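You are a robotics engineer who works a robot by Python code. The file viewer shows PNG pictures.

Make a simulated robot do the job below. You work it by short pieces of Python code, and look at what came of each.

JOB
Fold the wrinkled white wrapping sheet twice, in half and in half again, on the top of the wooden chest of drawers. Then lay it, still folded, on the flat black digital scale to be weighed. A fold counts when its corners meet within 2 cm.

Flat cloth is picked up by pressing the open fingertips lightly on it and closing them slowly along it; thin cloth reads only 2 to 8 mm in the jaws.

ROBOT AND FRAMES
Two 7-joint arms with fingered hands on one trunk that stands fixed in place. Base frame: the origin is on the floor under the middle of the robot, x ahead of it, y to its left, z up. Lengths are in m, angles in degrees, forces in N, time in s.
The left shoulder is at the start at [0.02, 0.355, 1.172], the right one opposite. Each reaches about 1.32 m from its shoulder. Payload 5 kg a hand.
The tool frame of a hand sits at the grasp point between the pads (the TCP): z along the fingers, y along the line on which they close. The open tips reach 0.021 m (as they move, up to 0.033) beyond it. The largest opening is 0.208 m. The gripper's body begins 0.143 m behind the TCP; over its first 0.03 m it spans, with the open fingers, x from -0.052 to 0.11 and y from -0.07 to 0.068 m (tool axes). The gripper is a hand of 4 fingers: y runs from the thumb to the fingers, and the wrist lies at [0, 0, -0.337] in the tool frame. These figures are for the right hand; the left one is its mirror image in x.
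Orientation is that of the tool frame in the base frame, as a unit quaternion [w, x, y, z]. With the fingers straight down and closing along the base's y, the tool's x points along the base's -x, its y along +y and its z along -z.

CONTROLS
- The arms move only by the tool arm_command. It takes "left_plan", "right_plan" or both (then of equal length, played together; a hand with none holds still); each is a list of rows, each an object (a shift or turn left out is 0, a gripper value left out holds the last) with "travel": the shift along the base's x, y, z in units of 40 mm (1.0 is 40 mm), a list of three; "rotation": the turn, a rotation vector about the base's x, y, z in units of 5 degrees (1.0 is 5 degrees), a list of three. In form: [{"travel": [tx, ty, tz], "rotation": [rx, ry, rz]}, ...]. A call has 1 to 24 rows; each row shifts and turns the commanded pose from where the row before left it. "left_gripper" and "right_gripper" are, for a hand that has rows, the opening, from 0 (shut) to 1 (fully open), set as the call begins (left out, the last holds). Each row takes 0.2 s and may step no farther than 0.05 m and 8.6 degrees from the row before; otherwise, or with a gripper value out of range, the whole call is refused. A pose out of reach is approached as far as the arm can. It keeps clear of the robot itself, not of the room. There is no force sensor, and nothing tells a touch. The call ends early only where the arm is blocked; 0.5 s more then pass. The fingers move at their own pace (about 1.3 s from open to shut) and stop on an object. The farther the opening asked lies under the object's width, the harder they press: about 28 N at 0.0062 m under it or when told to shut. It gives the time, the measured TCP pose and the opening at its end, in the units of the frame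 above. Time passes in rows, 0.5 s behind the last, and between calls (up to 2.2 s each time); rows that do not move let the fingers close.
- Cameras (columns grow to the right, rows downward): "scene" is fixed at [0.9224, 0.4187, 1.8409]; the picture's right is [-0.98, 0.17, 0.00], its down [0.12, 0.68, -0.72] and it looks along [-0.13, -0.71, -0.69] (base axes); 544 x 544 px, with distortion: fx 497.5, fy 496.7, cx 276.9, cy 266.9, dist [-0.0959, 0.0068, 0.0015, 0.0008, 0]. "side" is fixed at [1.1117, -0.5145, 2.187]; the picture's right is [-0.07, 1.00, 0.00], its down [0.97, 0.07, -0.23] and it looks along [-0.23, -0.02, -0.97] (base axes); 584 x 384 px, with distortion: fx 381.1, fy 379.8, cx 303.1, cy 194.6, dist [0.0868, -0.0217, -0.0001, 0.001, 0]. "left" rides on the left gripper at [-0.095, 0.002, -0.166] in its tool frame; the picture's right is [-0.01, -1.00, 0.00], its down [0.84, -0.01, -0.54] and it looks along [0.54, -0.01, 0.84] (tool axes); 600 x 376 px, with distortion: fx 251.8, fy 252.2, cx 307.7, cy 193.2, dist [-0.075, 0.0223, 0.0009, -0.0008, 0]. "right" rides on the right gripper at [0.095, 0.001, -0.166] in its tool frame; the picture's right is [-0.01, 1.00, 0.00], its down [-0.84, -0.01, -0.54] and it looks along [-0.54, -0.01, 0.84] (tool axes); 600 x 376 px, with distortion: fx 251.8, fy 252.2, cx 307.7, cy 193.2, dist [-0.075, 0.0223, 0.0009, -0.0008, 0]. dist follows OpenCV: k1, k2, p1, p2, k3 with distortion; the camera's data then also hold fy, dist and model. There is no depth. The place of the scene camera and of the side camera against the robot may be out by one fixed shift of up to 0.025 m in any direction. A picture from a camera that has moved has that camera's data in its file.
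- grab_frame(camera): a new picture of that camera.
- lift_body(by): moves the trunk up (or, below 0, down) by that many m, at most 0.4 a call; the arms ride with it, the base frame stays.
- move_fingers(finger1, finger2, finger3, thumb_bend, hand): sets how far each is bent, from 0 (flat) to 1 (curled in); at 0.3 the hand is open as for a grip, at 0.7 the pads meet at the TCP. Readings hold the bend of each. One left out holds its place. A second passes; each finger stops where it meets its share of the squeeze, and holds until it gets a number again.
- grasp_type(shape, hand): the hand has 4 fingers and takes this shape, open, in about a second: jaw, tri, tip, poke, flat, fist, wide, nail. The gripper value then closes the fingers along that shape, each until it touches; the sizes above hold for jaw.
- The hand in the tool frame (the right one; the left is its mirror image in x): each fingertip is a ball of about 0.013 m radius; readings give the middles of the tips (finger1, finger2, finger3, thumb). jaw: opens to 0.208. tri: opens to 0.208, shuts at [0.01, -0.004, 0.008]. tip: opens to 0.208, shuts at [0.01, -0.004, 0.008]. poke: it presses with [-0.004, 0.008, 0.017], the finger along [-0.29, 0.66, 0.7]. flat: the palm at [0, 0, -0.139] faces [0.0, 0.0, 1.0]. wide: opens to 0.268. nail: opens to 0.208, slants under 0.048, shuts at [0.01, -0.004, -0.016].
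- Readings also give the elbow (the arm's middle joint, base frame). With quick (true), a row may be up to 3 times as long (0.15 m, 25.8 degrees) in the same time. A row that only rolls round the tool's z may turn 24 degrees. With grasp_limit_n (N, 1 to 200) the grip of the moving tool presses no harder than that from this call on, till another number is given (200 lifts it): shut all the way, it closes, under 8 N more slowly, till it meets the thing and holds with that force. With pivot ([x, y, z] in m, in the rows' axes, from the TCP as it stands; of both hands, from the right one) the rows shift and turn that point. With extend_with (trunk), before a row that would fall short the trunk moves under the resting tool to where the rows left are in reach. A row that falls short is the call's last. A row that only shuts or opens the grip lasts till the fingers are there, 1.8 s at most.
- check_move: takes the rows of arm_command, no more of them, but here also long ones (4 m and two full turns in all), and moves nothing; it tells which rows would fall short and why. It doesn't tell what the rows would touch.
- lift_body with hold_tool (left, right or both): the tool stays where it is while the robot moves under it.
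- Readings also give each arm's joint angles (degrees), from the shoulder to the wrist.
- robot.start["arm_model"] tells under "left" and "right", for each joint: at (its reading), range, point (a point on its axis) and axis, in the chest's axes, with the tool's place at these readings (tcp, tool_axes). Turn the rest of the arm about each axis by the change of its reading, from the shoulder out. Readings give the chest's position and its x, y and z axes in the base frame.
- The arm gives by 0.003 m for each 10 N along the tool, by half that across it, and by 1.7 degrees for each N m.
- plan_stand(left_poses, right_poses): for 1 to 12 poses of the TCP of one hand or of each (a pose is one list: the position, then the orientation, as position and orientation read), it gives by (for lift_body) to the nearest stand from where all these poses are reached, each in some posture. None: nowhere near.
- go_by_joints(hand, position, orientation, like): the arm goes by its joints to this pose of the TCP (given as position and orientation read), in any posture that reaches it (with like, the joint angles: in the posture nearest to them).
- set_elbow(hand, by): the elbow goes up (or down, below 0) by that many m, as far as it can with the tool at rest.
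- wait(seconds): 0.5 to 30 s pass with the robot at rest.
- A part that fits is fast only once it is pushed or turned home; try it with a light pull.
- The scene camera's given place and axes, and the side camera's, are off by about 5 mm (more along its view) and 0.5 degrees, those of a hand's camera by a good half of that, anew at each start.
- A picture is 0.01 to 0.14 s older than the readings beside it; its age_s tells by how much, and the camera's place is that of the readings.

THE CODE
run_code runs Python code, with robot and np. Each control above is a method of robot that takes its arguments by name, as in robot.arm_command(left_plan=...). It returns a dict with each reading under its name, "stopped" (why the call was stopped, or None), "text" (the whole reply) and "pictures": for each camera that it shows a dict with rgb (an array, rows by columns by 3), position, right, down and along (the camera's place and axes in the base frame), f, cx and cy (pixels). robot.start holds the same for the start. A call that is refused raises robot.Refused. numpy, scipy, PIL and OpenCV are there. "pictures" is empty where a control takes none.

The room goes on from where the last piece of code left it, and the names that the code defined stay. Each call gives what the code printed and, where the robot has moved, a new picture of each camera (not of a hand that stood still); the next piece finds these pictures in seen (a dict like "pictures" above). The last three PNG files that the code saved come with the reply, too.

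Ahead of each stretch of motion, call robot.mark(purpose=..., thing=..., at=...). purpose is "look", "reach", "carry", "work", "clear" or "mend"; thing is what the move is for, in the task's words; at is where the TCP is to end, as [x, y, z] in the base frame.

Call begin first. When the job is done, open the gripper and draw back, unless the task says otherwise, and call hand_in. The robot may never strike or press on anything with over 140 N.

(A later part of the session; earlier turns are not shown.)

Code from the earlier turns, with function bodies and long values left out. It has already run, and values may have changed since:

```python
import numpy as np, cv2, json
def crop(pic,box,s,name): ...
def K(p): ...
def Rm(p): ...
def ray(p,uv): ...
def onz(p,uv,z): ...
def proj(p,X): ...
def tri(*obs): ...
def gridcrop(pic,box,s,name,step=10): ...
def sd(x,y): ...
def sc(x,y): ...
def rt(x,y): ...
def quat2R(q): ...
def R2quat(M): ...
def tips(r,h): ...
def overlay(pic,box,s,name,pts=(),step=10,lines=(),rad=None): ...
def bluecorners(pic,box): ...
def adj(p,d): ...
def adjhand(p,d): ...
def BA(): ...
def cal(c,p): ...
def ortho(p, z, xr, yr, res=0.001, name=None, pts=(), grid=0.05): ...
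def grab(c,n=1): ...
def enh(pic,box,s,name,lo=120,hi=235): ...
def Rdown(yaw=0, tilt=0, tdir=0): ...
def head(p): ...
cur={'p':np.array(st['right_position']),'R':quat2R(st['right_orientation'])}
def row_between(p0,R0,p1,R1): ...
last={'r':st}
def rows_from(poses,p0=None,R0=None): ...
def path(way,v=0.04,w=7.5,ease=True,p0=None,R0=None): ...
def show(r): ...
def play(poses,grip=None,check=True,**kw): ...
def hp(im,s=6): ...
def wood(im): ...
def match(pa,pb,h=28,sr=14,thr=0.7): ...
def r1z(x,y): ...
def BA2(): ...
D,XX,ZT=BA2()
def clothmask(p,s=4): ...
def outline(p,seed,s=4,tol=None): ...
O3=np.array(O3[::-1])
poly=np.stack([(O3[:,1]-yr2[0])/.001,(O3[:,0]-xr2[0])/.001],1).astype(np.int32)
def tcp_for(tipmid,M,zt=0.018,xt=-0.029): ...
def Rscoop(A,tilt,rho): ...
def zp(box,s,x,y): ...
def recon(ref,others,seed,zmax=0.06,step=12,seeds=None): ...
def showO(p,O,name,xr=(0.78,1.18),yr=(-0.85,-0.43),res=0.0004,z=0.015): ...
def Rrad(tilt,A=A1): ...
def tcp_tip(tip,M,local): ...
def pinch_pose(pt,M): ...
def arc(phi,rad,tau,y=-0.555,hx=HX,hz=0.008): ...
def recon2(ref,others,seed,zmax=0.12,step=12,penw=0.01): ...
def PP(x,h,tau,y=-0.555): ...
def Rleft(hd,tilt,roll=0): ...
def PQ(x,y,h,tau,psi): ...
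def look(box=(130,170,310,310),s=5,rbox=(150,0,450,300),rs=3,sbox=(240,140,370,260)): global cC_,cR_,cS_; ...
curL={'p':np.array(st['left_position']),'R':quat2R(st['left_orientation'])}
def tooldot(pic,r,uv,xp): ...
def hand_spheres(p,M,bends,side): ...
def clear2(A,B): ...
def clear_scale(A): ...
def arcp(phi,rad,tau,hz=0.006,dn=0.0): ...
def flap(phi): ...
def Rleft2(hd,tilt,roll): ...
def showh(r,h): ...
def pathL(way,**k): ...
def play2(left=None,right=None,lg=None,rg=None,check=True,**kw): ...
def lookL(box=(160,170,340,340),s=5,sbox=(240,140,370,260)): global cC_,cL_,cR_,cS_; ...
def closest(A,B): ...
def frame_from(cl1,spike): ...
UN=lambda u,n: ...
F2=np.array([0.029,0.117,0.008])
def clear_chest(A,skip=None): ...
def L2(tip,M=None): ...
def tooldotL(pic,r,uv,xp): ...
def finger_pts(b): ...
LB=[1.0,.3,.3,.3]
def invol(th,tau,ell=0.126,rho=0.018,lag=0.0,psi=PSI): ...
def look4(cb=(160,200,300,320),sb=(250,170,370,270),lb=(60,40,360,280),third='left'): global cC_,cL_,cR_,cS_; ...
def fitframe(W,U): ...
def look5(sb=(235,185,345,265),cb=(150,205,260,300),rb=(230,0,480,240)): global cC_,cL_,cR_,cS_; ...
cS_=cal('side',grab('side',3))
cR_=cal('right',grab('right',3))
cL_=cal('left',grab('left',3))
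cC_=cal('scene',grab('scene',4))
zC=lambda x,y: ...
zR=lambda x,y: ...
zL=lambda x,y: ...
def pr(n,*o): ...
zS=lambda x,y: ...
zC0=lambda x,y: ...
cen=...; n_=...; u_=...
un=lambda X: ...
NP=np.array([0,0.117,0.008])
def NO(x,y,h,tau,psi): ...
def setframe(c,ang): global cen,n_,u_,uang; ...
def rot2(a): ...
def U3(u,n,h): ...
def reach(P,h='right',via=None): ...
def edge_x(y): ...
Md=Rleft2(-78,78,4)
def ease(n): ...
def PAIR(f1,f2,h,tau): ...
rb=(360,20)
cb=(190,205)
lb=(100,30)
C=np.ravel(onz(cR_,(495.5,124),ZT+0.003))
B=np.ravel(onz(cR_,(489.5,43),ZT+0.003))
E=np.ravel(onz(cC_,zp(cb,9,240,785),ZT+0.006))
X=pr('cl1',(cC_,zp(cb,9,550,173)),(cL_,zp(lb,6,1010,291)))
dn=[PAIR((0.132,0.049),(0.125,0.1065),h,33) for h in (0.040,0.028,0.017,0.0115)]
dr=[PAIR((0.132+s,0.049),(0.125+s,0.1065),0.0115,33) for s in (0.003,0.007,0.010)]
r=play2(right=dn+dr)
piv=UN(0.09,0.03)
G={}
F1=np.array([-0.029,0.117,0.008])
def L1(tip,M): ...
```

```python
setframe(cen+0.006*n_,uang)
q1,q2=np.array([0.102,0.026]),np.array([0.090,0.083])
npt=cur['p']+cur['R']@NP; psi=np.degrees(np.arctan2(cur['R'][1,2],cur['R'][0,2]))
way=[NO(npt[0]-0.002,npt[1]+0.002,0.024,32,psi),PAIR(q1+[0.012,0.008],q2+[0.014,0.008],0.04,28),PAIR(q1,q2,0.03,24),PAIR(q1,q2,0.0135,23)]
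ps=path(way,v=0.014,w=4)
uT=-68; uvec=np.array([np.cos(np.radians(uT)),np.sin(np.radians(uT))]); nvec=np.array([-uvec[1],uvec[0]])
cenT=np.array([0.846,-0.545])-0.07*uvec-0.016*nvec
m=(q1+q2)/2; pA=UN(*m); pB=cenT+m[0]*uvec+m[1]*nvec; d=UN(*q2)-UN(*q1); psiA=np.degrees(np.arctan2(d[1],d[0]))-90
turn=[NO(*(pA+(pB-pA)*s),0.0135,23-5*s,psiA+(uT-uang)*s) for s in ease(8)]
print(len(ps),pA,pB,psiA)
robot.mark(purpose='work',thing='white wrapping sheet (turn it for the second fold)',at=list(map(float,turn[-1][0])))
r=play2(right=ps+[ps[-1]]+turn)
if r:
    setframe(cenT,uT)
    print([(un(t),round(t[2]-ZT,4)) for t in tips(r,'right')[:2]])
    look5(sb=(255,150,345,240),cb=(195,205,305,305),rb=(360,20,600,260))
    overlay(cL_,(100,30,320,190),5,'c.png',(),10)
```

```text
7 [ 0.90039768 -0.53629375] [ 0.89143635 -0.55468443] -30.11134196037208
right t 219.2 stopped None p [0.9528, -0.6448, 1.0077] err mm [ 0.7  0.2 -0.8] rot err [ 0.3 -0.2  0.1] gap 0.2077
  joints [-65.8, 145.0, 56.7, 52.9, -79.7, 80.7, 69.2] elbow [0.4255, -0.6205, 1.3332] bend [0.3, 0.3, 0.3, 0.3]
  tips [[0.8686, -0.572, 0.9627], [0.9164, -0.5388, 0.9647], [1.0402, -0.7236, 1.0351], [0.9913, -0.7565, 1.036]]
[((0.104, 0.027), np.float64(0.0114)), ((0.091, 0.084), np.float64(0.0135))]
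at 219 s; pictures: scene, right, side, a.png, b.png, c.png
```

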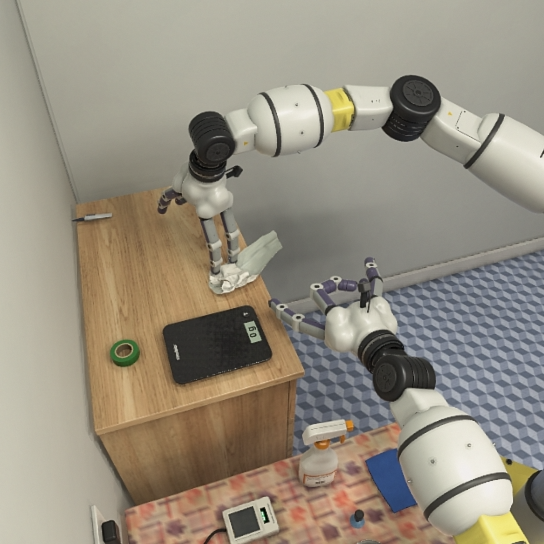

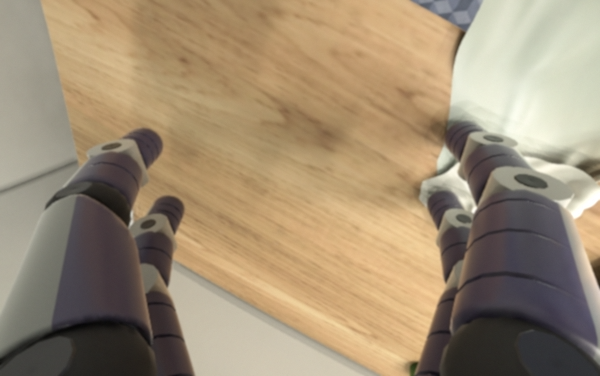

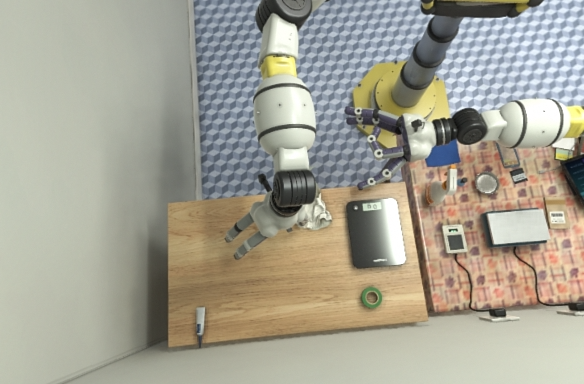

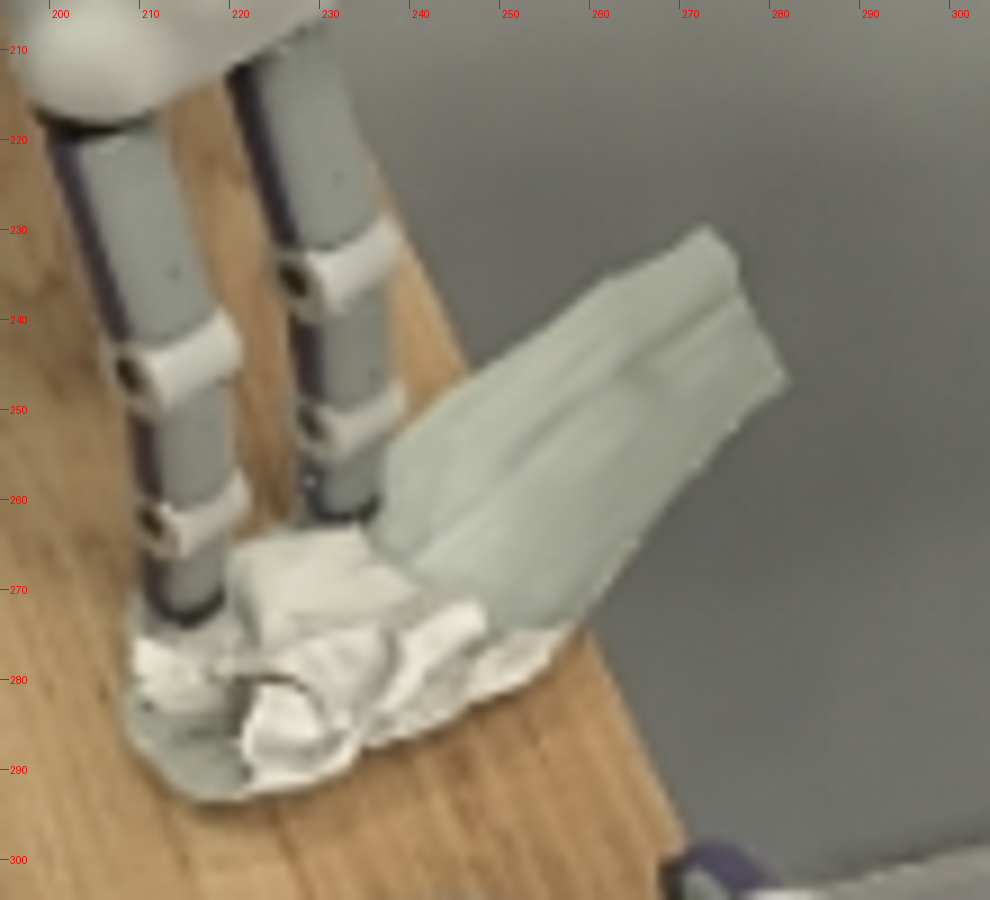

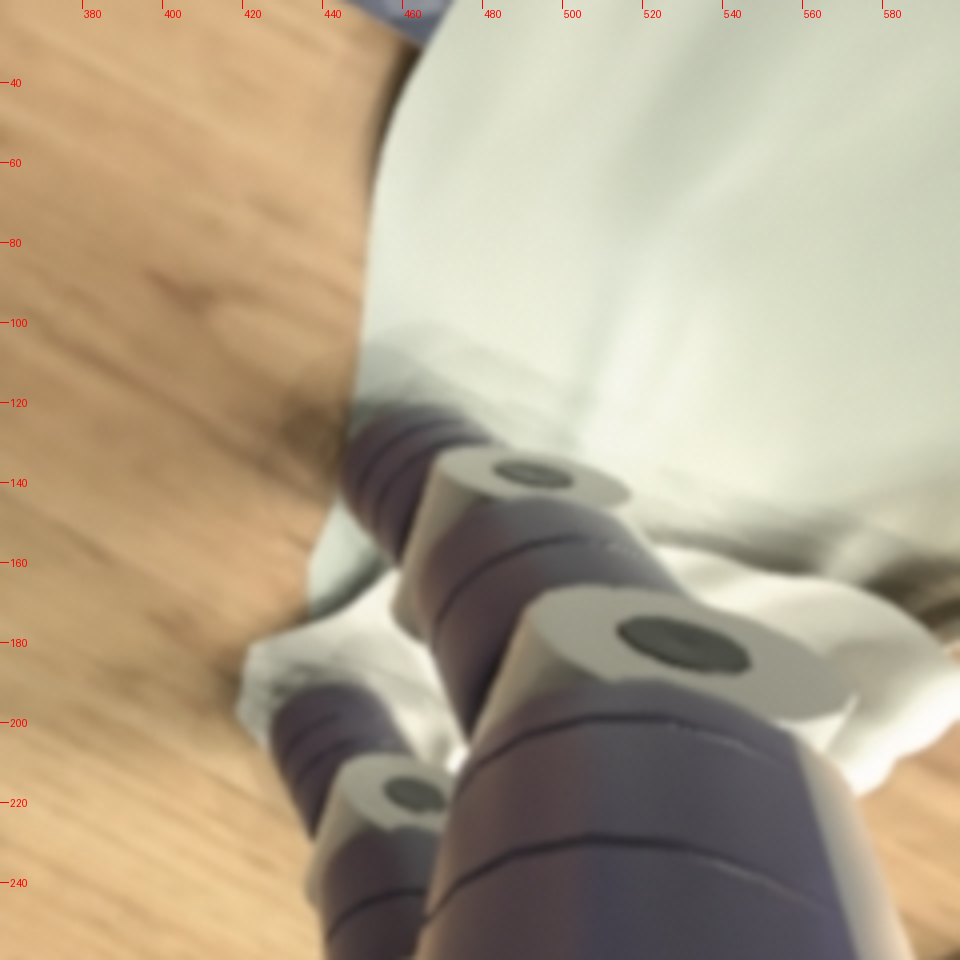

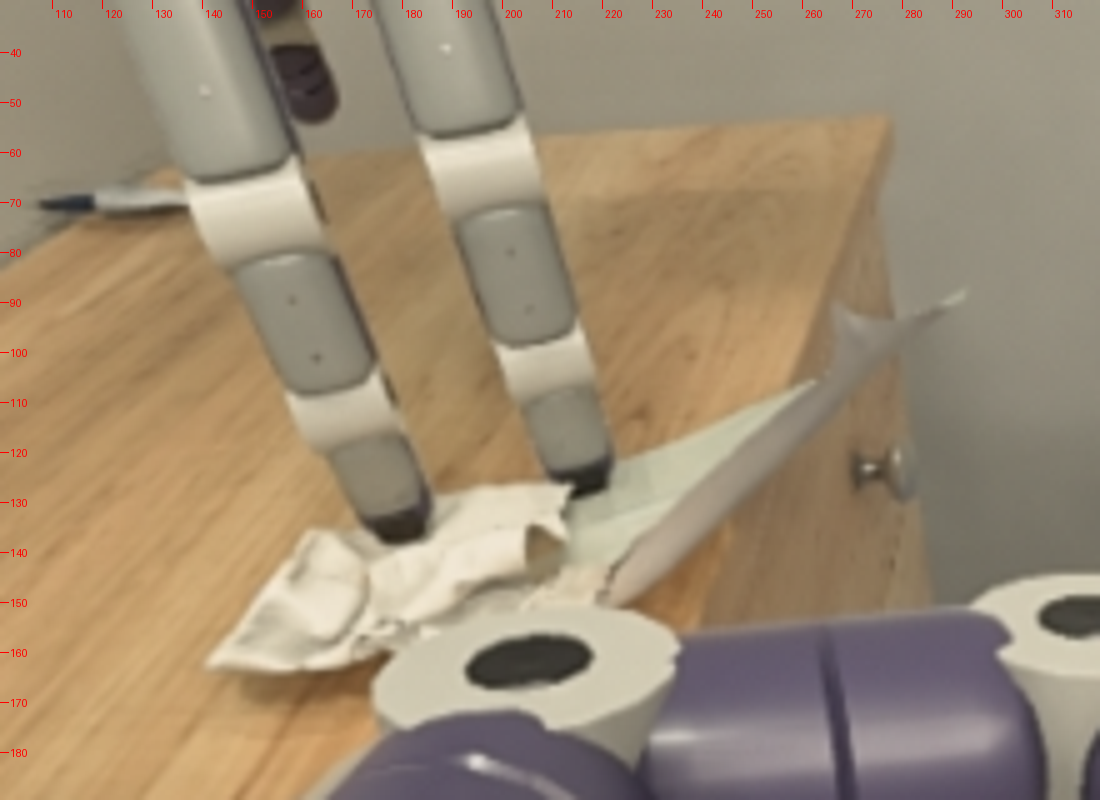

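```python
cb=(195,205); lb=(100,30); rb=(360,20)
G={}
G['cl1']=pr('cl1',(cC_,zp(cb,9,707,225)),(cL_,zp(lb,5,966,291)))
G['spike']=pr('spike',(cC_,zp(cb,9,787,380)),(cL_,zp(lb,5,835,303)))
G['kink']=pr('kink',(cC_,zp(cb,9,478,605)),(cL_,zp(lb,5,530,523)))
G['tail']=pr('tail',(cC_,zp(cb,9,572,625)),(cL_,zp(lb,5,622,560)))
G['creaseL']=pr('creaseL',(cC_,zp(cb,9,245,790)),(cL_,zp(lb,5,215,660)))
G['humpL']=pr('humpL',(cC_,zp(cb,9,245,715)),(cL_,zp(lb,5,268,590)))
G['cl2']=pr('cl2',(cC_,zp(cb,9,360,527)),(cL_,zp(lb,5,570,484)))
G['C']=np.ravel(onz(cR_,zp(rb,4,308,585),ZT+0.003)); G['B']=np.ravel(onz(cR_,zp(rb,4,380,150),ZT+0.006))
G['cl3']=np.ravel(onz(cR_,zp(rb,4,247,645),ZT+0.005)); G['K1a']=np.ravel(onz(cR_,zp(rb,4,237,710),ZT+0.005))
G['elbow']=np.ravel(onz(cC_,zp(cb,9,127,715),ZT+0.004))
for k,v in G.items(): print(k,un(v),round((v[2]-ZT)*1000))
print('edge pts',[un([edge_x(y),y]) for y in (-0.45,-0.5,-0.55,-0.6,-0.65)])
overlay(cS_,(290,185,345,240),16,'c.png',[G[k] for k in G],10)
overlay(cC_,(200,255,265,305),16,'a.png',[G[k] for k in G],5)
```

```text
cl1 [ 0.748 -0.635  0.993] h 42 [[-0.4, 0.6], [0.7, -0.9]]
spike [ 0.746 -0.509  1.041] h 89 [[-0.1, 0.1], [0.1, -0.2]]
kink [ 0.835 -0.492  0.986] h 35 [[0.0, -0.2], [-0.1, 0.4]]
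tail [ 0.81  -0.489  0.978] h 27 [[0.0, -0.4], [-0.2, 0.7]]
creaseL [ 0.906 -0.443  0.973] h 22 [[-0.0, 0.1], [0.0, -0.2]]
humpL [ 0.904 -0.467  0.979] h 28 [[-0.0, 0.0], [-0.0, -0.0]]
cl2 [ 0.863 -0.555  0.961] h 10 [[-0.0, 0.2], [0.1, -0.3]]
cl1 (0.117, -0.109) 42
spike (-0.001, -0.063) 89
kink (0.017, 0.026) 35
tail (0.004, 0.003) 27
creaseL (-0.002, 0.11) 22
humpL (0.019, 0.099) 28
cl2 (0.086, 0.028) 10
C (0.107, 0.055) 3
B (0.131, -0.022) 6
cl3 (0.113, 0.071) 5
K1a (0.108, 0.087) 5
elbow (0.058, 0.118) 4
edge pts [(-0.038, 0.002), (0.011, -0.009), (0.061, -0.02), (0.11, -0.032), (0.16, -0.043)]
at 219 s; pictures: c.png, a.png
```

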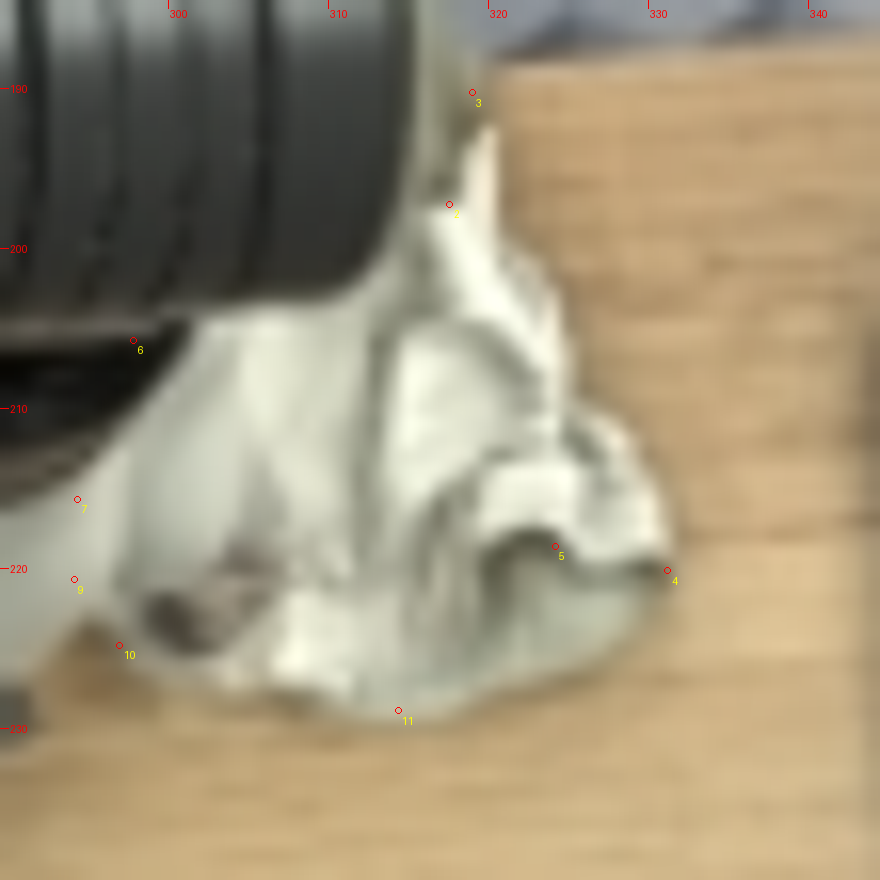

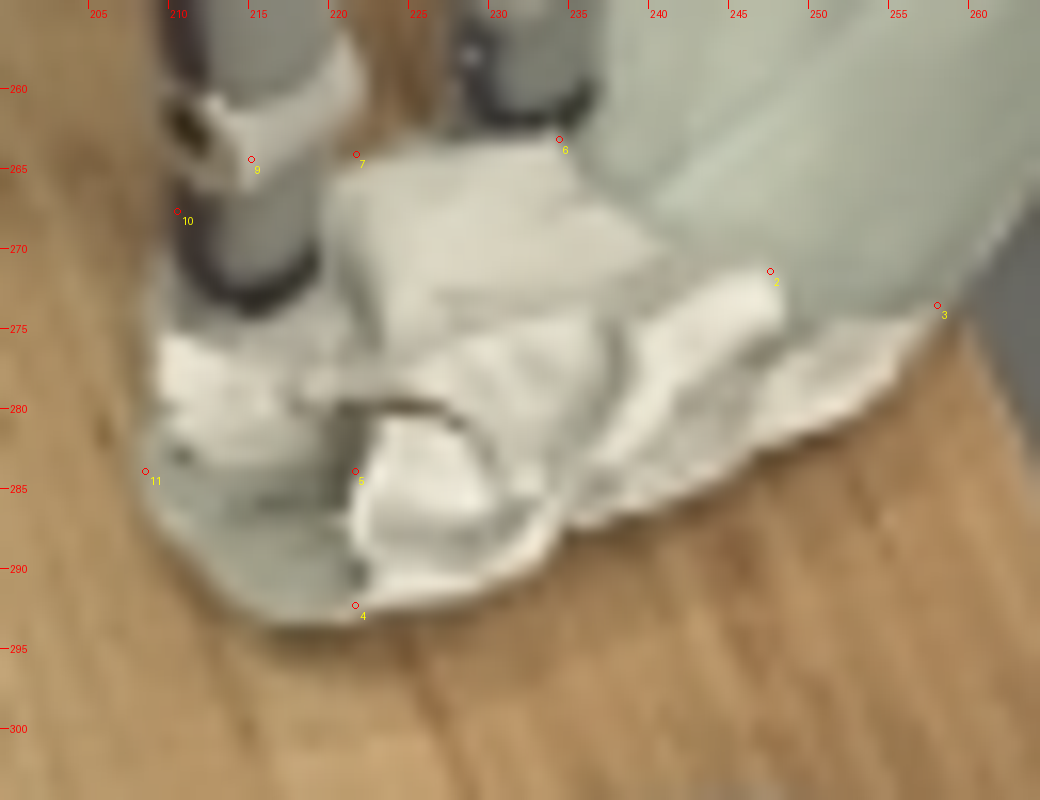

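```python
RS=hand_spheres(cur['p'],cur['R'],[.3]*4,'right')
Me=Rleft2(-70,60,10); Mf=Rleft2(-78,68,4)
lane1=[L2(U3(-0.03,0.07,0.066),Rleft2(-74,68,8)),L2(U3(0.024,0.094,0.052),Me),L2(U3(0.028,0.094,0.034),Me),L2(U3(0.025,0.094,0.0135),Me)]
ps=pathL(lane1,v=0.025,w=4)
ps=ps[:-2]+pathL([lane1[-1]],p0=ps[-3][0],R0=ps[-3][1],v=0.011)
st1=[L2(U3(u,0.094,0.0135),Me) for u in (0.021,0.014,0.008,0.006)]
lane2=[L2(U3(0.008,0.088,0.034),Me),L2(U3(0.018,0.05,0.05),Mf),L2(U3(0.022,0.034,0.046),Mf),L2(U3(0.021,0.033,0.013),Mf)]
ps2=pathL(lane2,p0=st1[-1][0],R0=st1[-1][1],v=0.014,w=4)
st2=[L2(U3(u,0.033,0.013),Mf) for u in (0.017,0.011,0.008)]
edge=np.array([U3(0.004+(-0.014)*s,0.003-0.066*s+d*s,0.027+0.065*s) for s in np.linspace(0,1,8) for d in (0,0.02)])
def clear_pts(A,P,skip=None):
    m=A[2]!=skip; return (np.linalg.norm(A[0][m][:,None]-P[None],axis=2)-A[1][m][:,None]).min()
for nm,pp in (('1',ps+st1),('2',ps2+st2)):
    AA=[hand_spheres(p,M,LB,'left') for p,M in pp]
    print(nm,len(pp),'scale',round(min(map(clear_scale,AA)),3),'R',round(min(clear2(A,RS) for A in AA),3),'spike',round(min(clear_pts(A,edge,1) for A in AA),3),'chest',round(min(clear_chest(A,1) for A in AA),3))
print(robot.check_move(left_plan=rows_from(ps+st1,curL['p'],curL['R']))['text'][:200])
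print(robot.check_move(left_plan=rows_from(ps2+st2,curL['p'],curL['R']))['text'][:200])
```

```text
1 17 scale 0.009 R 0.031 spike -0.012 chest 0.055
2 13 scale 0.016 R 0.042 spike -0.006 chest 0.051
every row is in reach
left fingertips at the last pose, as now bent (base frame): [[0.727, -0.462, 1.031], [0.895, -0.457, 0.965], [0.672, -0.517, 0.93], [0.664, -0.548, 0.979]]
every row is in reach
left fingertips at the last pose, as now bent (base frame): [[0.676, -0.461, 1.037], [0.839, -0.482, 0.964], [0.61, -0.524, 0.949], [0.602, -0.547, 1.003]]
at 219 s; pictures: scene, side
```

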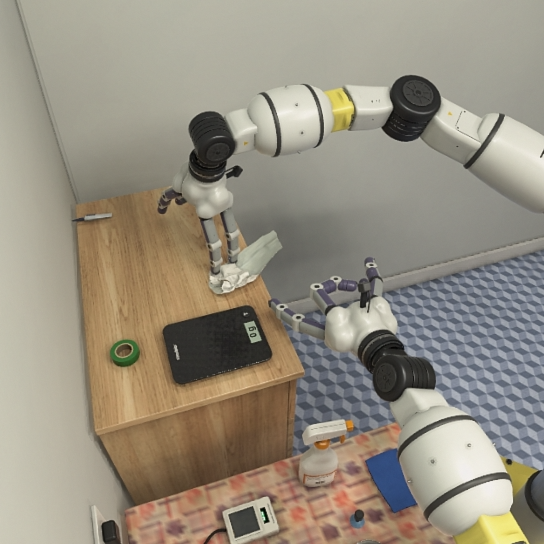

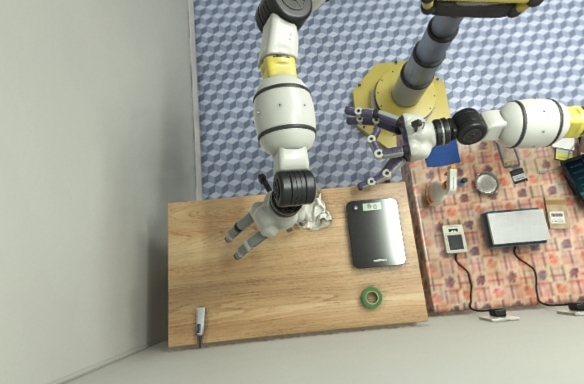

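```python
def evalL(qs,M,bends=LB,skip=1,Lf=None):
    Lf=Lf or L2
    PP=[Lf(U3(*q),M) for q in qs]; AA=[hand_spheres(p,M_,bends,'left') for p,M_ in PP]
    return PP,(min(map(clear_scale,AA)),min(clear2(A,RS) for A in AA),min(clear_pts(A,edge,skip) for A in AA),min(clear_chest(A,skip) for A in AA))
for qs in ([(0.028,0.094,0.05),(0.025,0.094,0.0135),(0.006,0.094,0.0135)],[(0.022,0.033,0.046),(0.021,0.033,0.013),(0.008,0.033,0.013)]):
    res=[]
    for hd in (-66,-72,-78,-84):
        for tl_ in (56,60,64,68):
            for ro in (-40,-30,-20,-10,0):
                PP,c=evalL(qs,Rleft2(hd,tl_,ro))
                if min(c)>0.007: res.append((min(c),hd,tl_,ro,np.round(c,3),PP))
    res.sort(key=lambda x:-x[0]); k=0
    for m_,hd,tl_,ro,c,PP in res[:40]:
        t=robot.check_move(left_plan=rows_from(PP,curL['p'],curL['R']))['text']
        if t.startswith('every'): print(hd,tl_,ro,c); k+=1
        if k>7: break
    print('--',len(res))
```

```text
-- 55
-72 68 -40 [0.028 0.045 0.041 0.095]
-66 68 -30 [0.033 0.045 0.024 0.094]
-78 64 -30 [0.027 0.045 0.024 0.093]
-78 68 -40 [0.024 0.045 0.041 0.092]
-72 68 -30 [0.028 0.045 0.024 0.089]
-84 64 -30 [0.023 0.045 0.024 0.091]
-78 68 -30 [0.023 0.045 0.024 0.084]
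-84 68 -40 [0.02  0.045 0.041 0.091]
-- 49
at 219 s; pictures: scene, side
```

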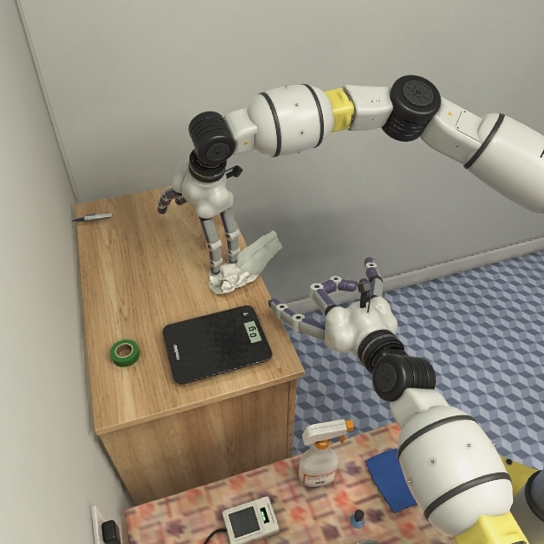

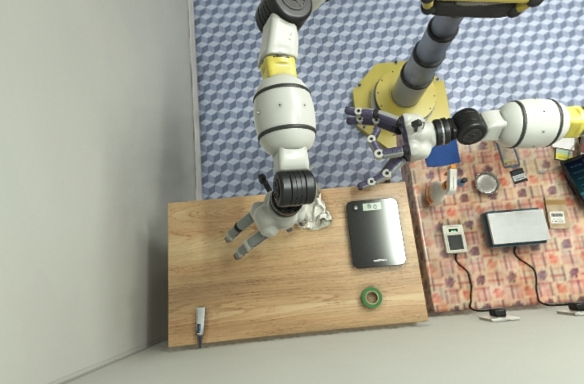

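```python
qs=[(0.028,0.094,0.05),(0.025,0.094,0.0135),(0.008,0.094,0.0135)]
res=[]
for hd in (-60,-66,-72,-78,-84):
    for tl_ in (60,64,68,72,76,80):
        for ro in (-50,-40,-30,-20,-10):
            PP,c=evalL(qs,Rleft2(hd,tl_,ro))
            if min(c)>0.002: res.append((min(c),hd,tl_,ro,np.round(c,3),PP))
res.sort(key=lambda x:-x[0]); k=0
for m_,hd,tl_,ro,c,PP in res:
    t=robot.check_move(left_plan=rows_from(PP,curL['p'],curL['R']))['text']
    if t.startswith('every'): print(hd,tl_,ro,c); k+=1
    if k>9: break
print(len(res),t[:200])
```

```text
-78 64 -20 [0.011 0.028 0.036 0.08 ]
-72 64 -10 [0.01  0.028 0.013 0.068]
-72 68 -30 [0.009 0.028 0.044 0.081]
-78 64 -10 [0.009 0.028 0.015 0.068]
-66 68 -20 [0.009 0.028 0.033 0.07 ]
-84 64 -10 [0.008 0.028 0.018 0.068]
-78 68 -30 [0.008 0.028 0.042 0.081]
-66 72 -40 [0.007 0.028 0.062 0.081]
-72 68 -20 [0.007 0.028 0.036 0.07 ]
-66 68 -10 [0.007 0.028 0.01  0.058]
92 every row is in reach
left fingertips at the last pose, as now bent (base frame): [[0.751, -0.478, 1.072], [0.896, -0.459, 0.965], [0.691, -0.566, 1.003], [0.702, -0.585, 1.057]]
at 219 s; pictures: scene, side
```

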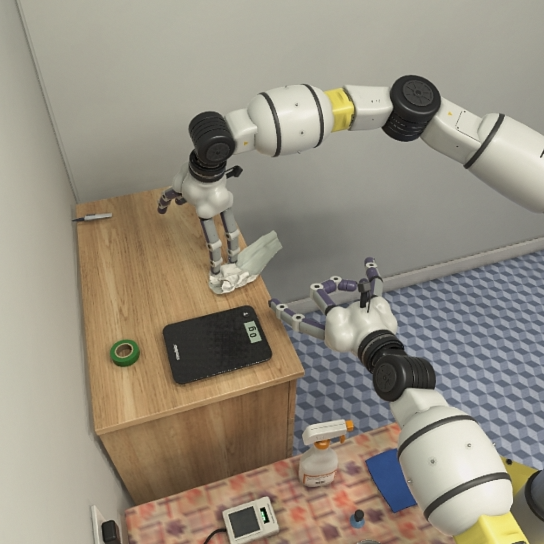

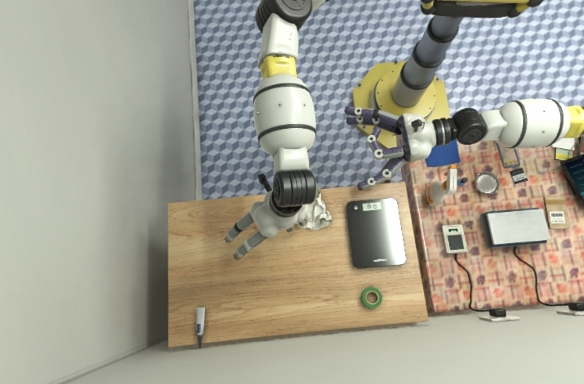

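```python
Me=Rleft2(-78,64,-20); Mf=Rleft2(-78,64,-30)
lane1=[L2(U3(-0.035,0.07,0.068),Rleft2(-78,68,-14)),L2(U3(0.024,0.094,0.050),Me)]
ps=pathL(lane1,v=0.03,w=6)
ps+=[L2(U3(u,0.094,h),Me) for u,h in ((0.027,0.041),(0.027,0.030),(0.026,0.020),(0.024,0.0135),(0.019,0.0135),(0.013,0.0135),(0.009,0.0135),(0.009,0.0135))]
AA=[hand_spheres(p,M,LB,'left') for p,M in ps]
print(len(ps),'scale',round(min(map(clear_scale,AA)),3),'R',round(min(clear2(A,RS) for A in AA),3),'spike',round(min(clear_pts(A,edge,1) for A in AA),3))
robot.mark(purpose='work',thing='white wrapping sheet (press the first fold flat)',at=list(map(float,ps[-1][0])))
r=play2(left=ps)
if r:
    t=tips(r,'left')[1]; print(un(t),t[2]-ZT)
    look5(sb=(275,170,345,240),cb=(195,205,305,305),rb=(360,20,600,260))
```

```text
16 scale 0.011 R 0.029 spike 0.036
NOT IN REACH left hand would fall short: row 9 (row 9: the arm would meet the robot's body; short by 0.007 m and 0.0 degrees; another posture of the arm reaches the last pose; with extend_with the robot looks for a place from which the rows are in reach)
left fingertips at the last pose, as now bent (base frame): [[0.771, -0.462, 1.095], [0.896, -0.46, 0.965], [0.688, -0.54, 1.037], [0.705, -0.561, 1.089]]
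at 219 s; pictures: scene, side
```

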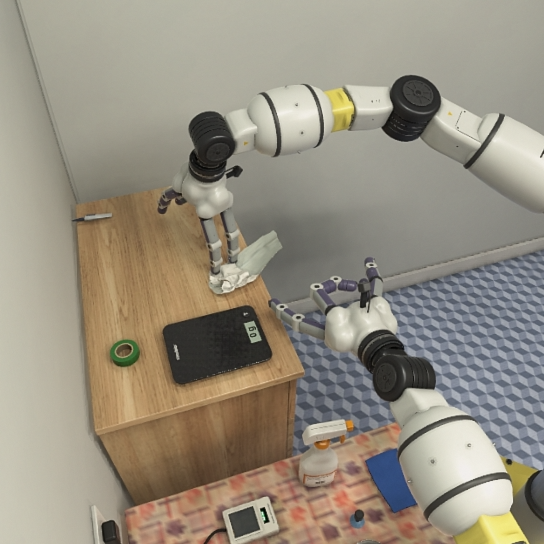

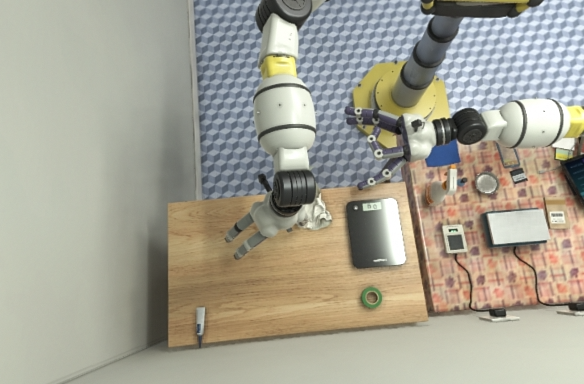

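```python
for Me in (Rleft2(-77,65,-15),Rleft2(-76,65,-12),Rleft2(-76,66,-14)):
    lane1=[L2(U3(-0.035,0.07,0.068),Rleft2(-78,69,-11)),L2(U3(0.024,0.094,0.050),Me)]
    ps=pathL(lane1,v=0.03,w=6)
    ps+=[L2(U3(u,0.094,h),Me) for u,h in ((0.027,0.041),(0.027,0.030),(0.026,0.020),(0.024,0.0135),(0.019,0.0135),(0.014,0.0135),(0.010,0.0135),(0.010,0.0135))]
    AA=[hand_spheres(p,M,LB,'left') for p,M in ps]
    t=robot.check_move(left_plan=rows_from(ps,curL['p'],curL['R']))['text']
    print(len(ps),'scale',round(min(map(clear_scale,AA)),3),'R',round(min(clear2(A,RS) for A in AA),3),'spike',round(min(clear_pts(A,edge,1) for A in AA),3),t[:60])
    if t.startswith('every'): break
robot.mark(purpose='work',thing='white wrapping sheet (press the first fold flat)',at=list(map(float,ps[-1][0])))
r=play2(left=ps)
if r:
    t=tips(r,'left')[1]; print(un(t),t[2]-ZT)
    look5(sb=(275,170,345,240),cb=(195,205,305,305),rb=(360,20,600,260))
```

```text
16 scale 0.01 R 0.029 spike 0.025 every row is in reach
left fingertips at the last pose, as n
left t 222.9 stopped None p [0.7977, -0.5025, 1.021] err mm [ 0.7 -1.7  0.1] rot err [-0.1 -0.1 -0.1] gap 0.1033
  joints [88.0, -11.8, -87.4, 55.4, -74.0, 27.9, -96.6] elbow [0.5098, 0.2143, 1.15] bend [1.0, 0.3, 0.3, 0.3]
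  tips [[0.7608, -0.4616, 1.0847], [0.8968, -0.4616, 0.9657], [0.6818, -0.5378, 1.0194], [0.6943, -0.5594, 1.0729]]
(0.012, 0.094) 0.014501583124159834
at 223 s; pictures: scene, left, side, a.png, b.png, c.png
```

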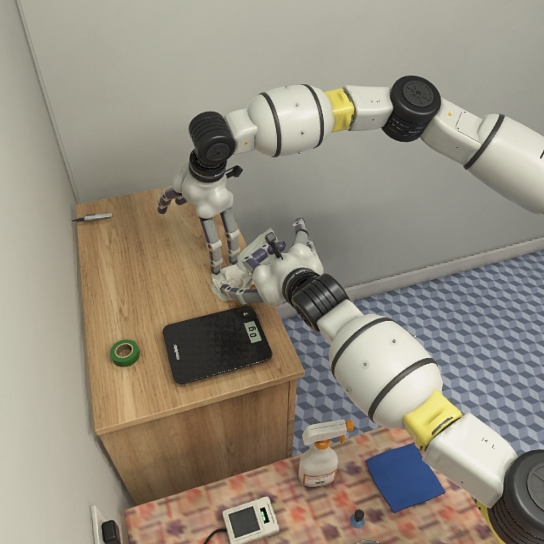

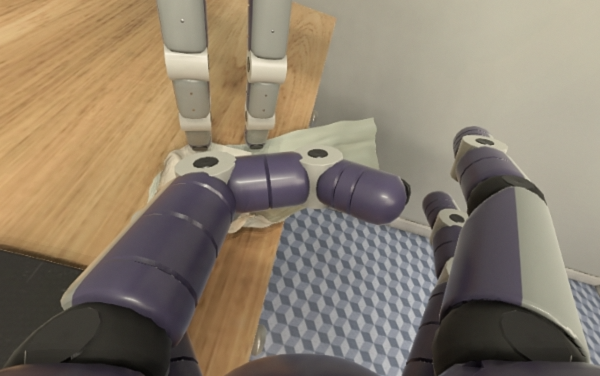

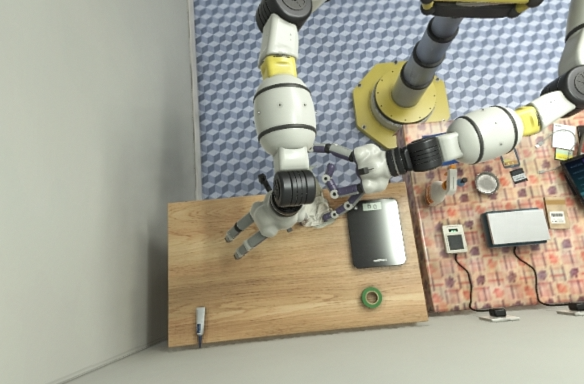

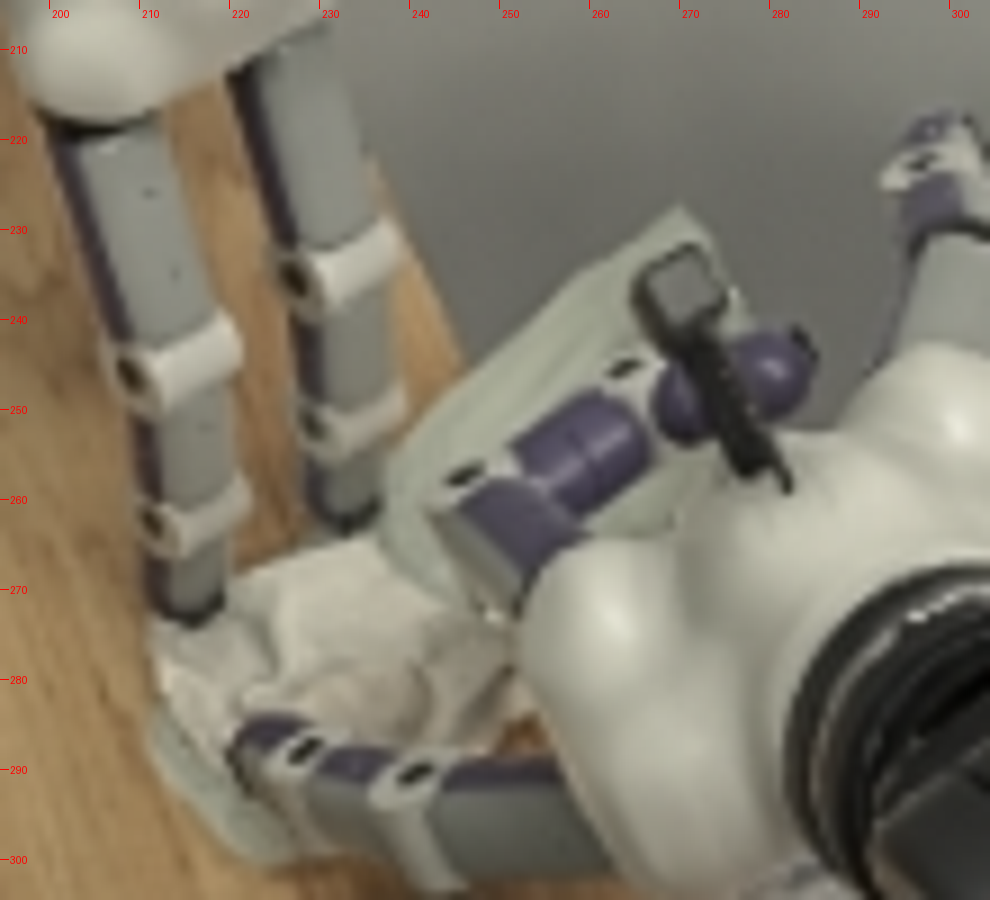

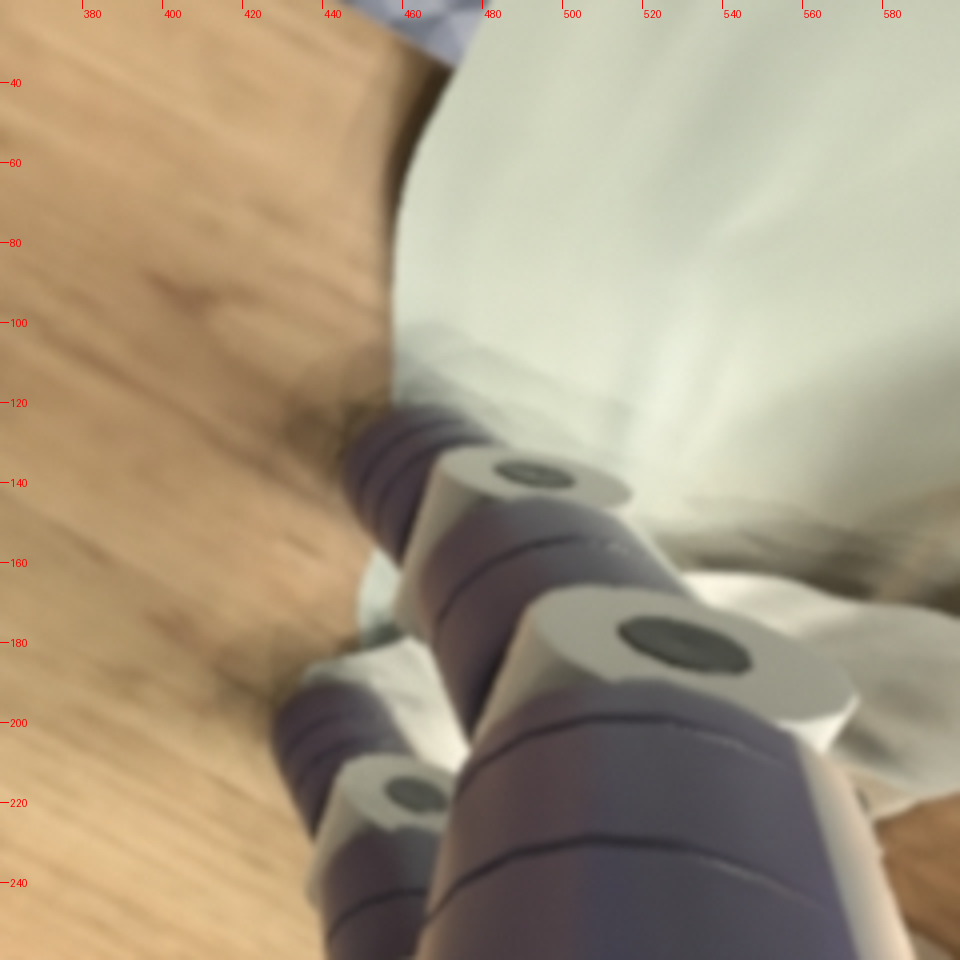

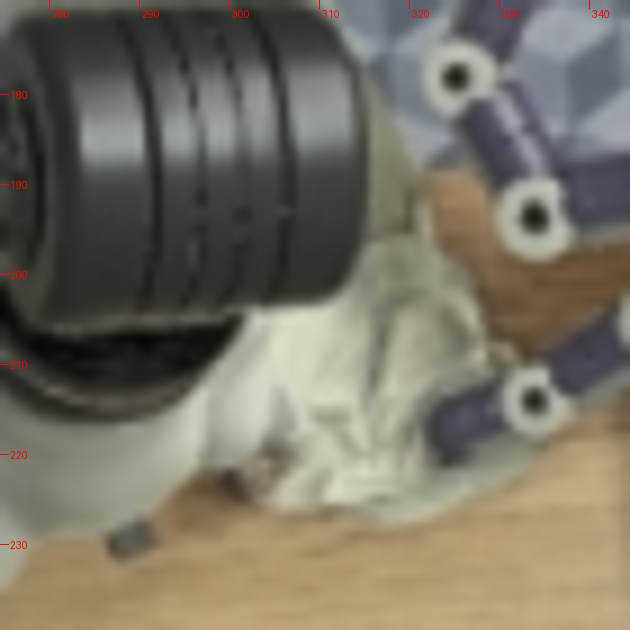

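```python
q1o,q2o=UN(*q1),UN(*q2)
piv=UN(0.11,0.03)-0.007*u_; setframe([0,0],uang+2.5); setframe(piv-0.11*u_-0.03*n_,uang)
a1,a2=np.array(un(q1o)),np.array(un(q2o)); print(a1,a2)
q1,q2=np.array([0.094,0.027]),np.array([0.084,0.084])
re=[PAIR(a1+(q1-a1)*s,a2+(q2-a2)*s,h,18) for s,h in ((0.05,0.021),(0.5,0.026),(0.95,0.021),(1,0.0125))]
RS=hand_spheres(*re[-1],[.3]*4,'right')
Mf=Rleft2(-77,66,-26)
tl=np.array(un(curL['p']+curL['R']@F2))
lane2=[L2(U3(tl[0],tl[1]-0.002,0.028),Me),L2(U3(0.018,0.066,0.048),Rleft2(-77,66,-20)),L2(U3(0.021,0.036,0.048),Mf)]
ps2=pathL(lane2,v=0.018,w=4)+[L2(U3(u,0.034,h),Mf) for u,h in ((0.021,0.038),(0.019,0.028),(0.017,0.019),(0.016,0.0125),(0.016,0.0125),(0.016,0.0125))]
ps2=[(curL['p'],curL['R'])]*4+ps2
AA=[hand_spheres(p,M,LB,'left') for p,M in ps2]
t=robot.check_move(left_plan=rows_from(ps2,curL['p'],curL['R']))['text']
print(len(ps2),'scale',round(min(map(clear_scale,AA)),3),'R',round(min(clear2(A,RS) for A in AA),3),'spike',round(min(clear_pts(A,edge,1) for A in AA),3),t[:160])
robot.mark(purpose='work',thing='white wrapping sheet (press the first fold flat)',at=list(map(float,ps2[-1][0])))
r=play2(left=ps2,right=re)
if r:
    t=tips(r,'left')[1]; print(un(t),t[2]-ZT)
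    look5(sb=(275,170,345,240),cb=(195,205,305,305),rb=(360,20,600,260))
```

```text
[0.109 0.026] [0.099 0.084]
16 scale 0.01 R 0.03 spike 0.016 every row is in reach
left fingertips at the last pose, as now bent (base frame): [[0.723, -0.486, 1.104], [0.837, -0.484, 0.964], [0.641, -0.572, 1.057], [0.66
left t 226.3 stopped None p [0.7534, -0.5285, 1.0376] err mm [ 2. -1. -0.] rot err [ 0.3 -0.6 -0.3] gap 0.1033
  joints [92.7, -12.4, -93.3, 60.7, -76.5, 22.4, -75.1] elbow [0.5105, 0.2061, 1.1933] bend [1.0, 0.31, 0.3, 0.3]
  tips [[0.7236, -0.4869, 1.1046], [0.8379, -0.486, 0.9653], [0.6418, -0.572, 1.0559], [0.6641, -0.5898, 1.1076]]
right t 226.3 stopped None p [0.9478, -0.6296, 1.0063] err mm [ 0.4  0.8 -1.2] rot err [0.4 0.1 0.3] gap 0.2075
  joints [-65.3, 144.8, 57.0, 55.2, -79.9, 81.0, 70.5] elbow [0.4253, -0.6239, 1.3362] bend [0.3, 0.3, 0.3, 0.3]
  tips [[0.8621, -0.5561, 0.9632], [0.9095, -0.5227, 0.9633], [1.0364, -0.7072, 1.0331], [0.988, -0.7408, 1.0342]]
(0.019, 0.035) 0.01406832426225546
at 226 s; pictures: scene, right, left, side, a.png, b.png, c.png
```

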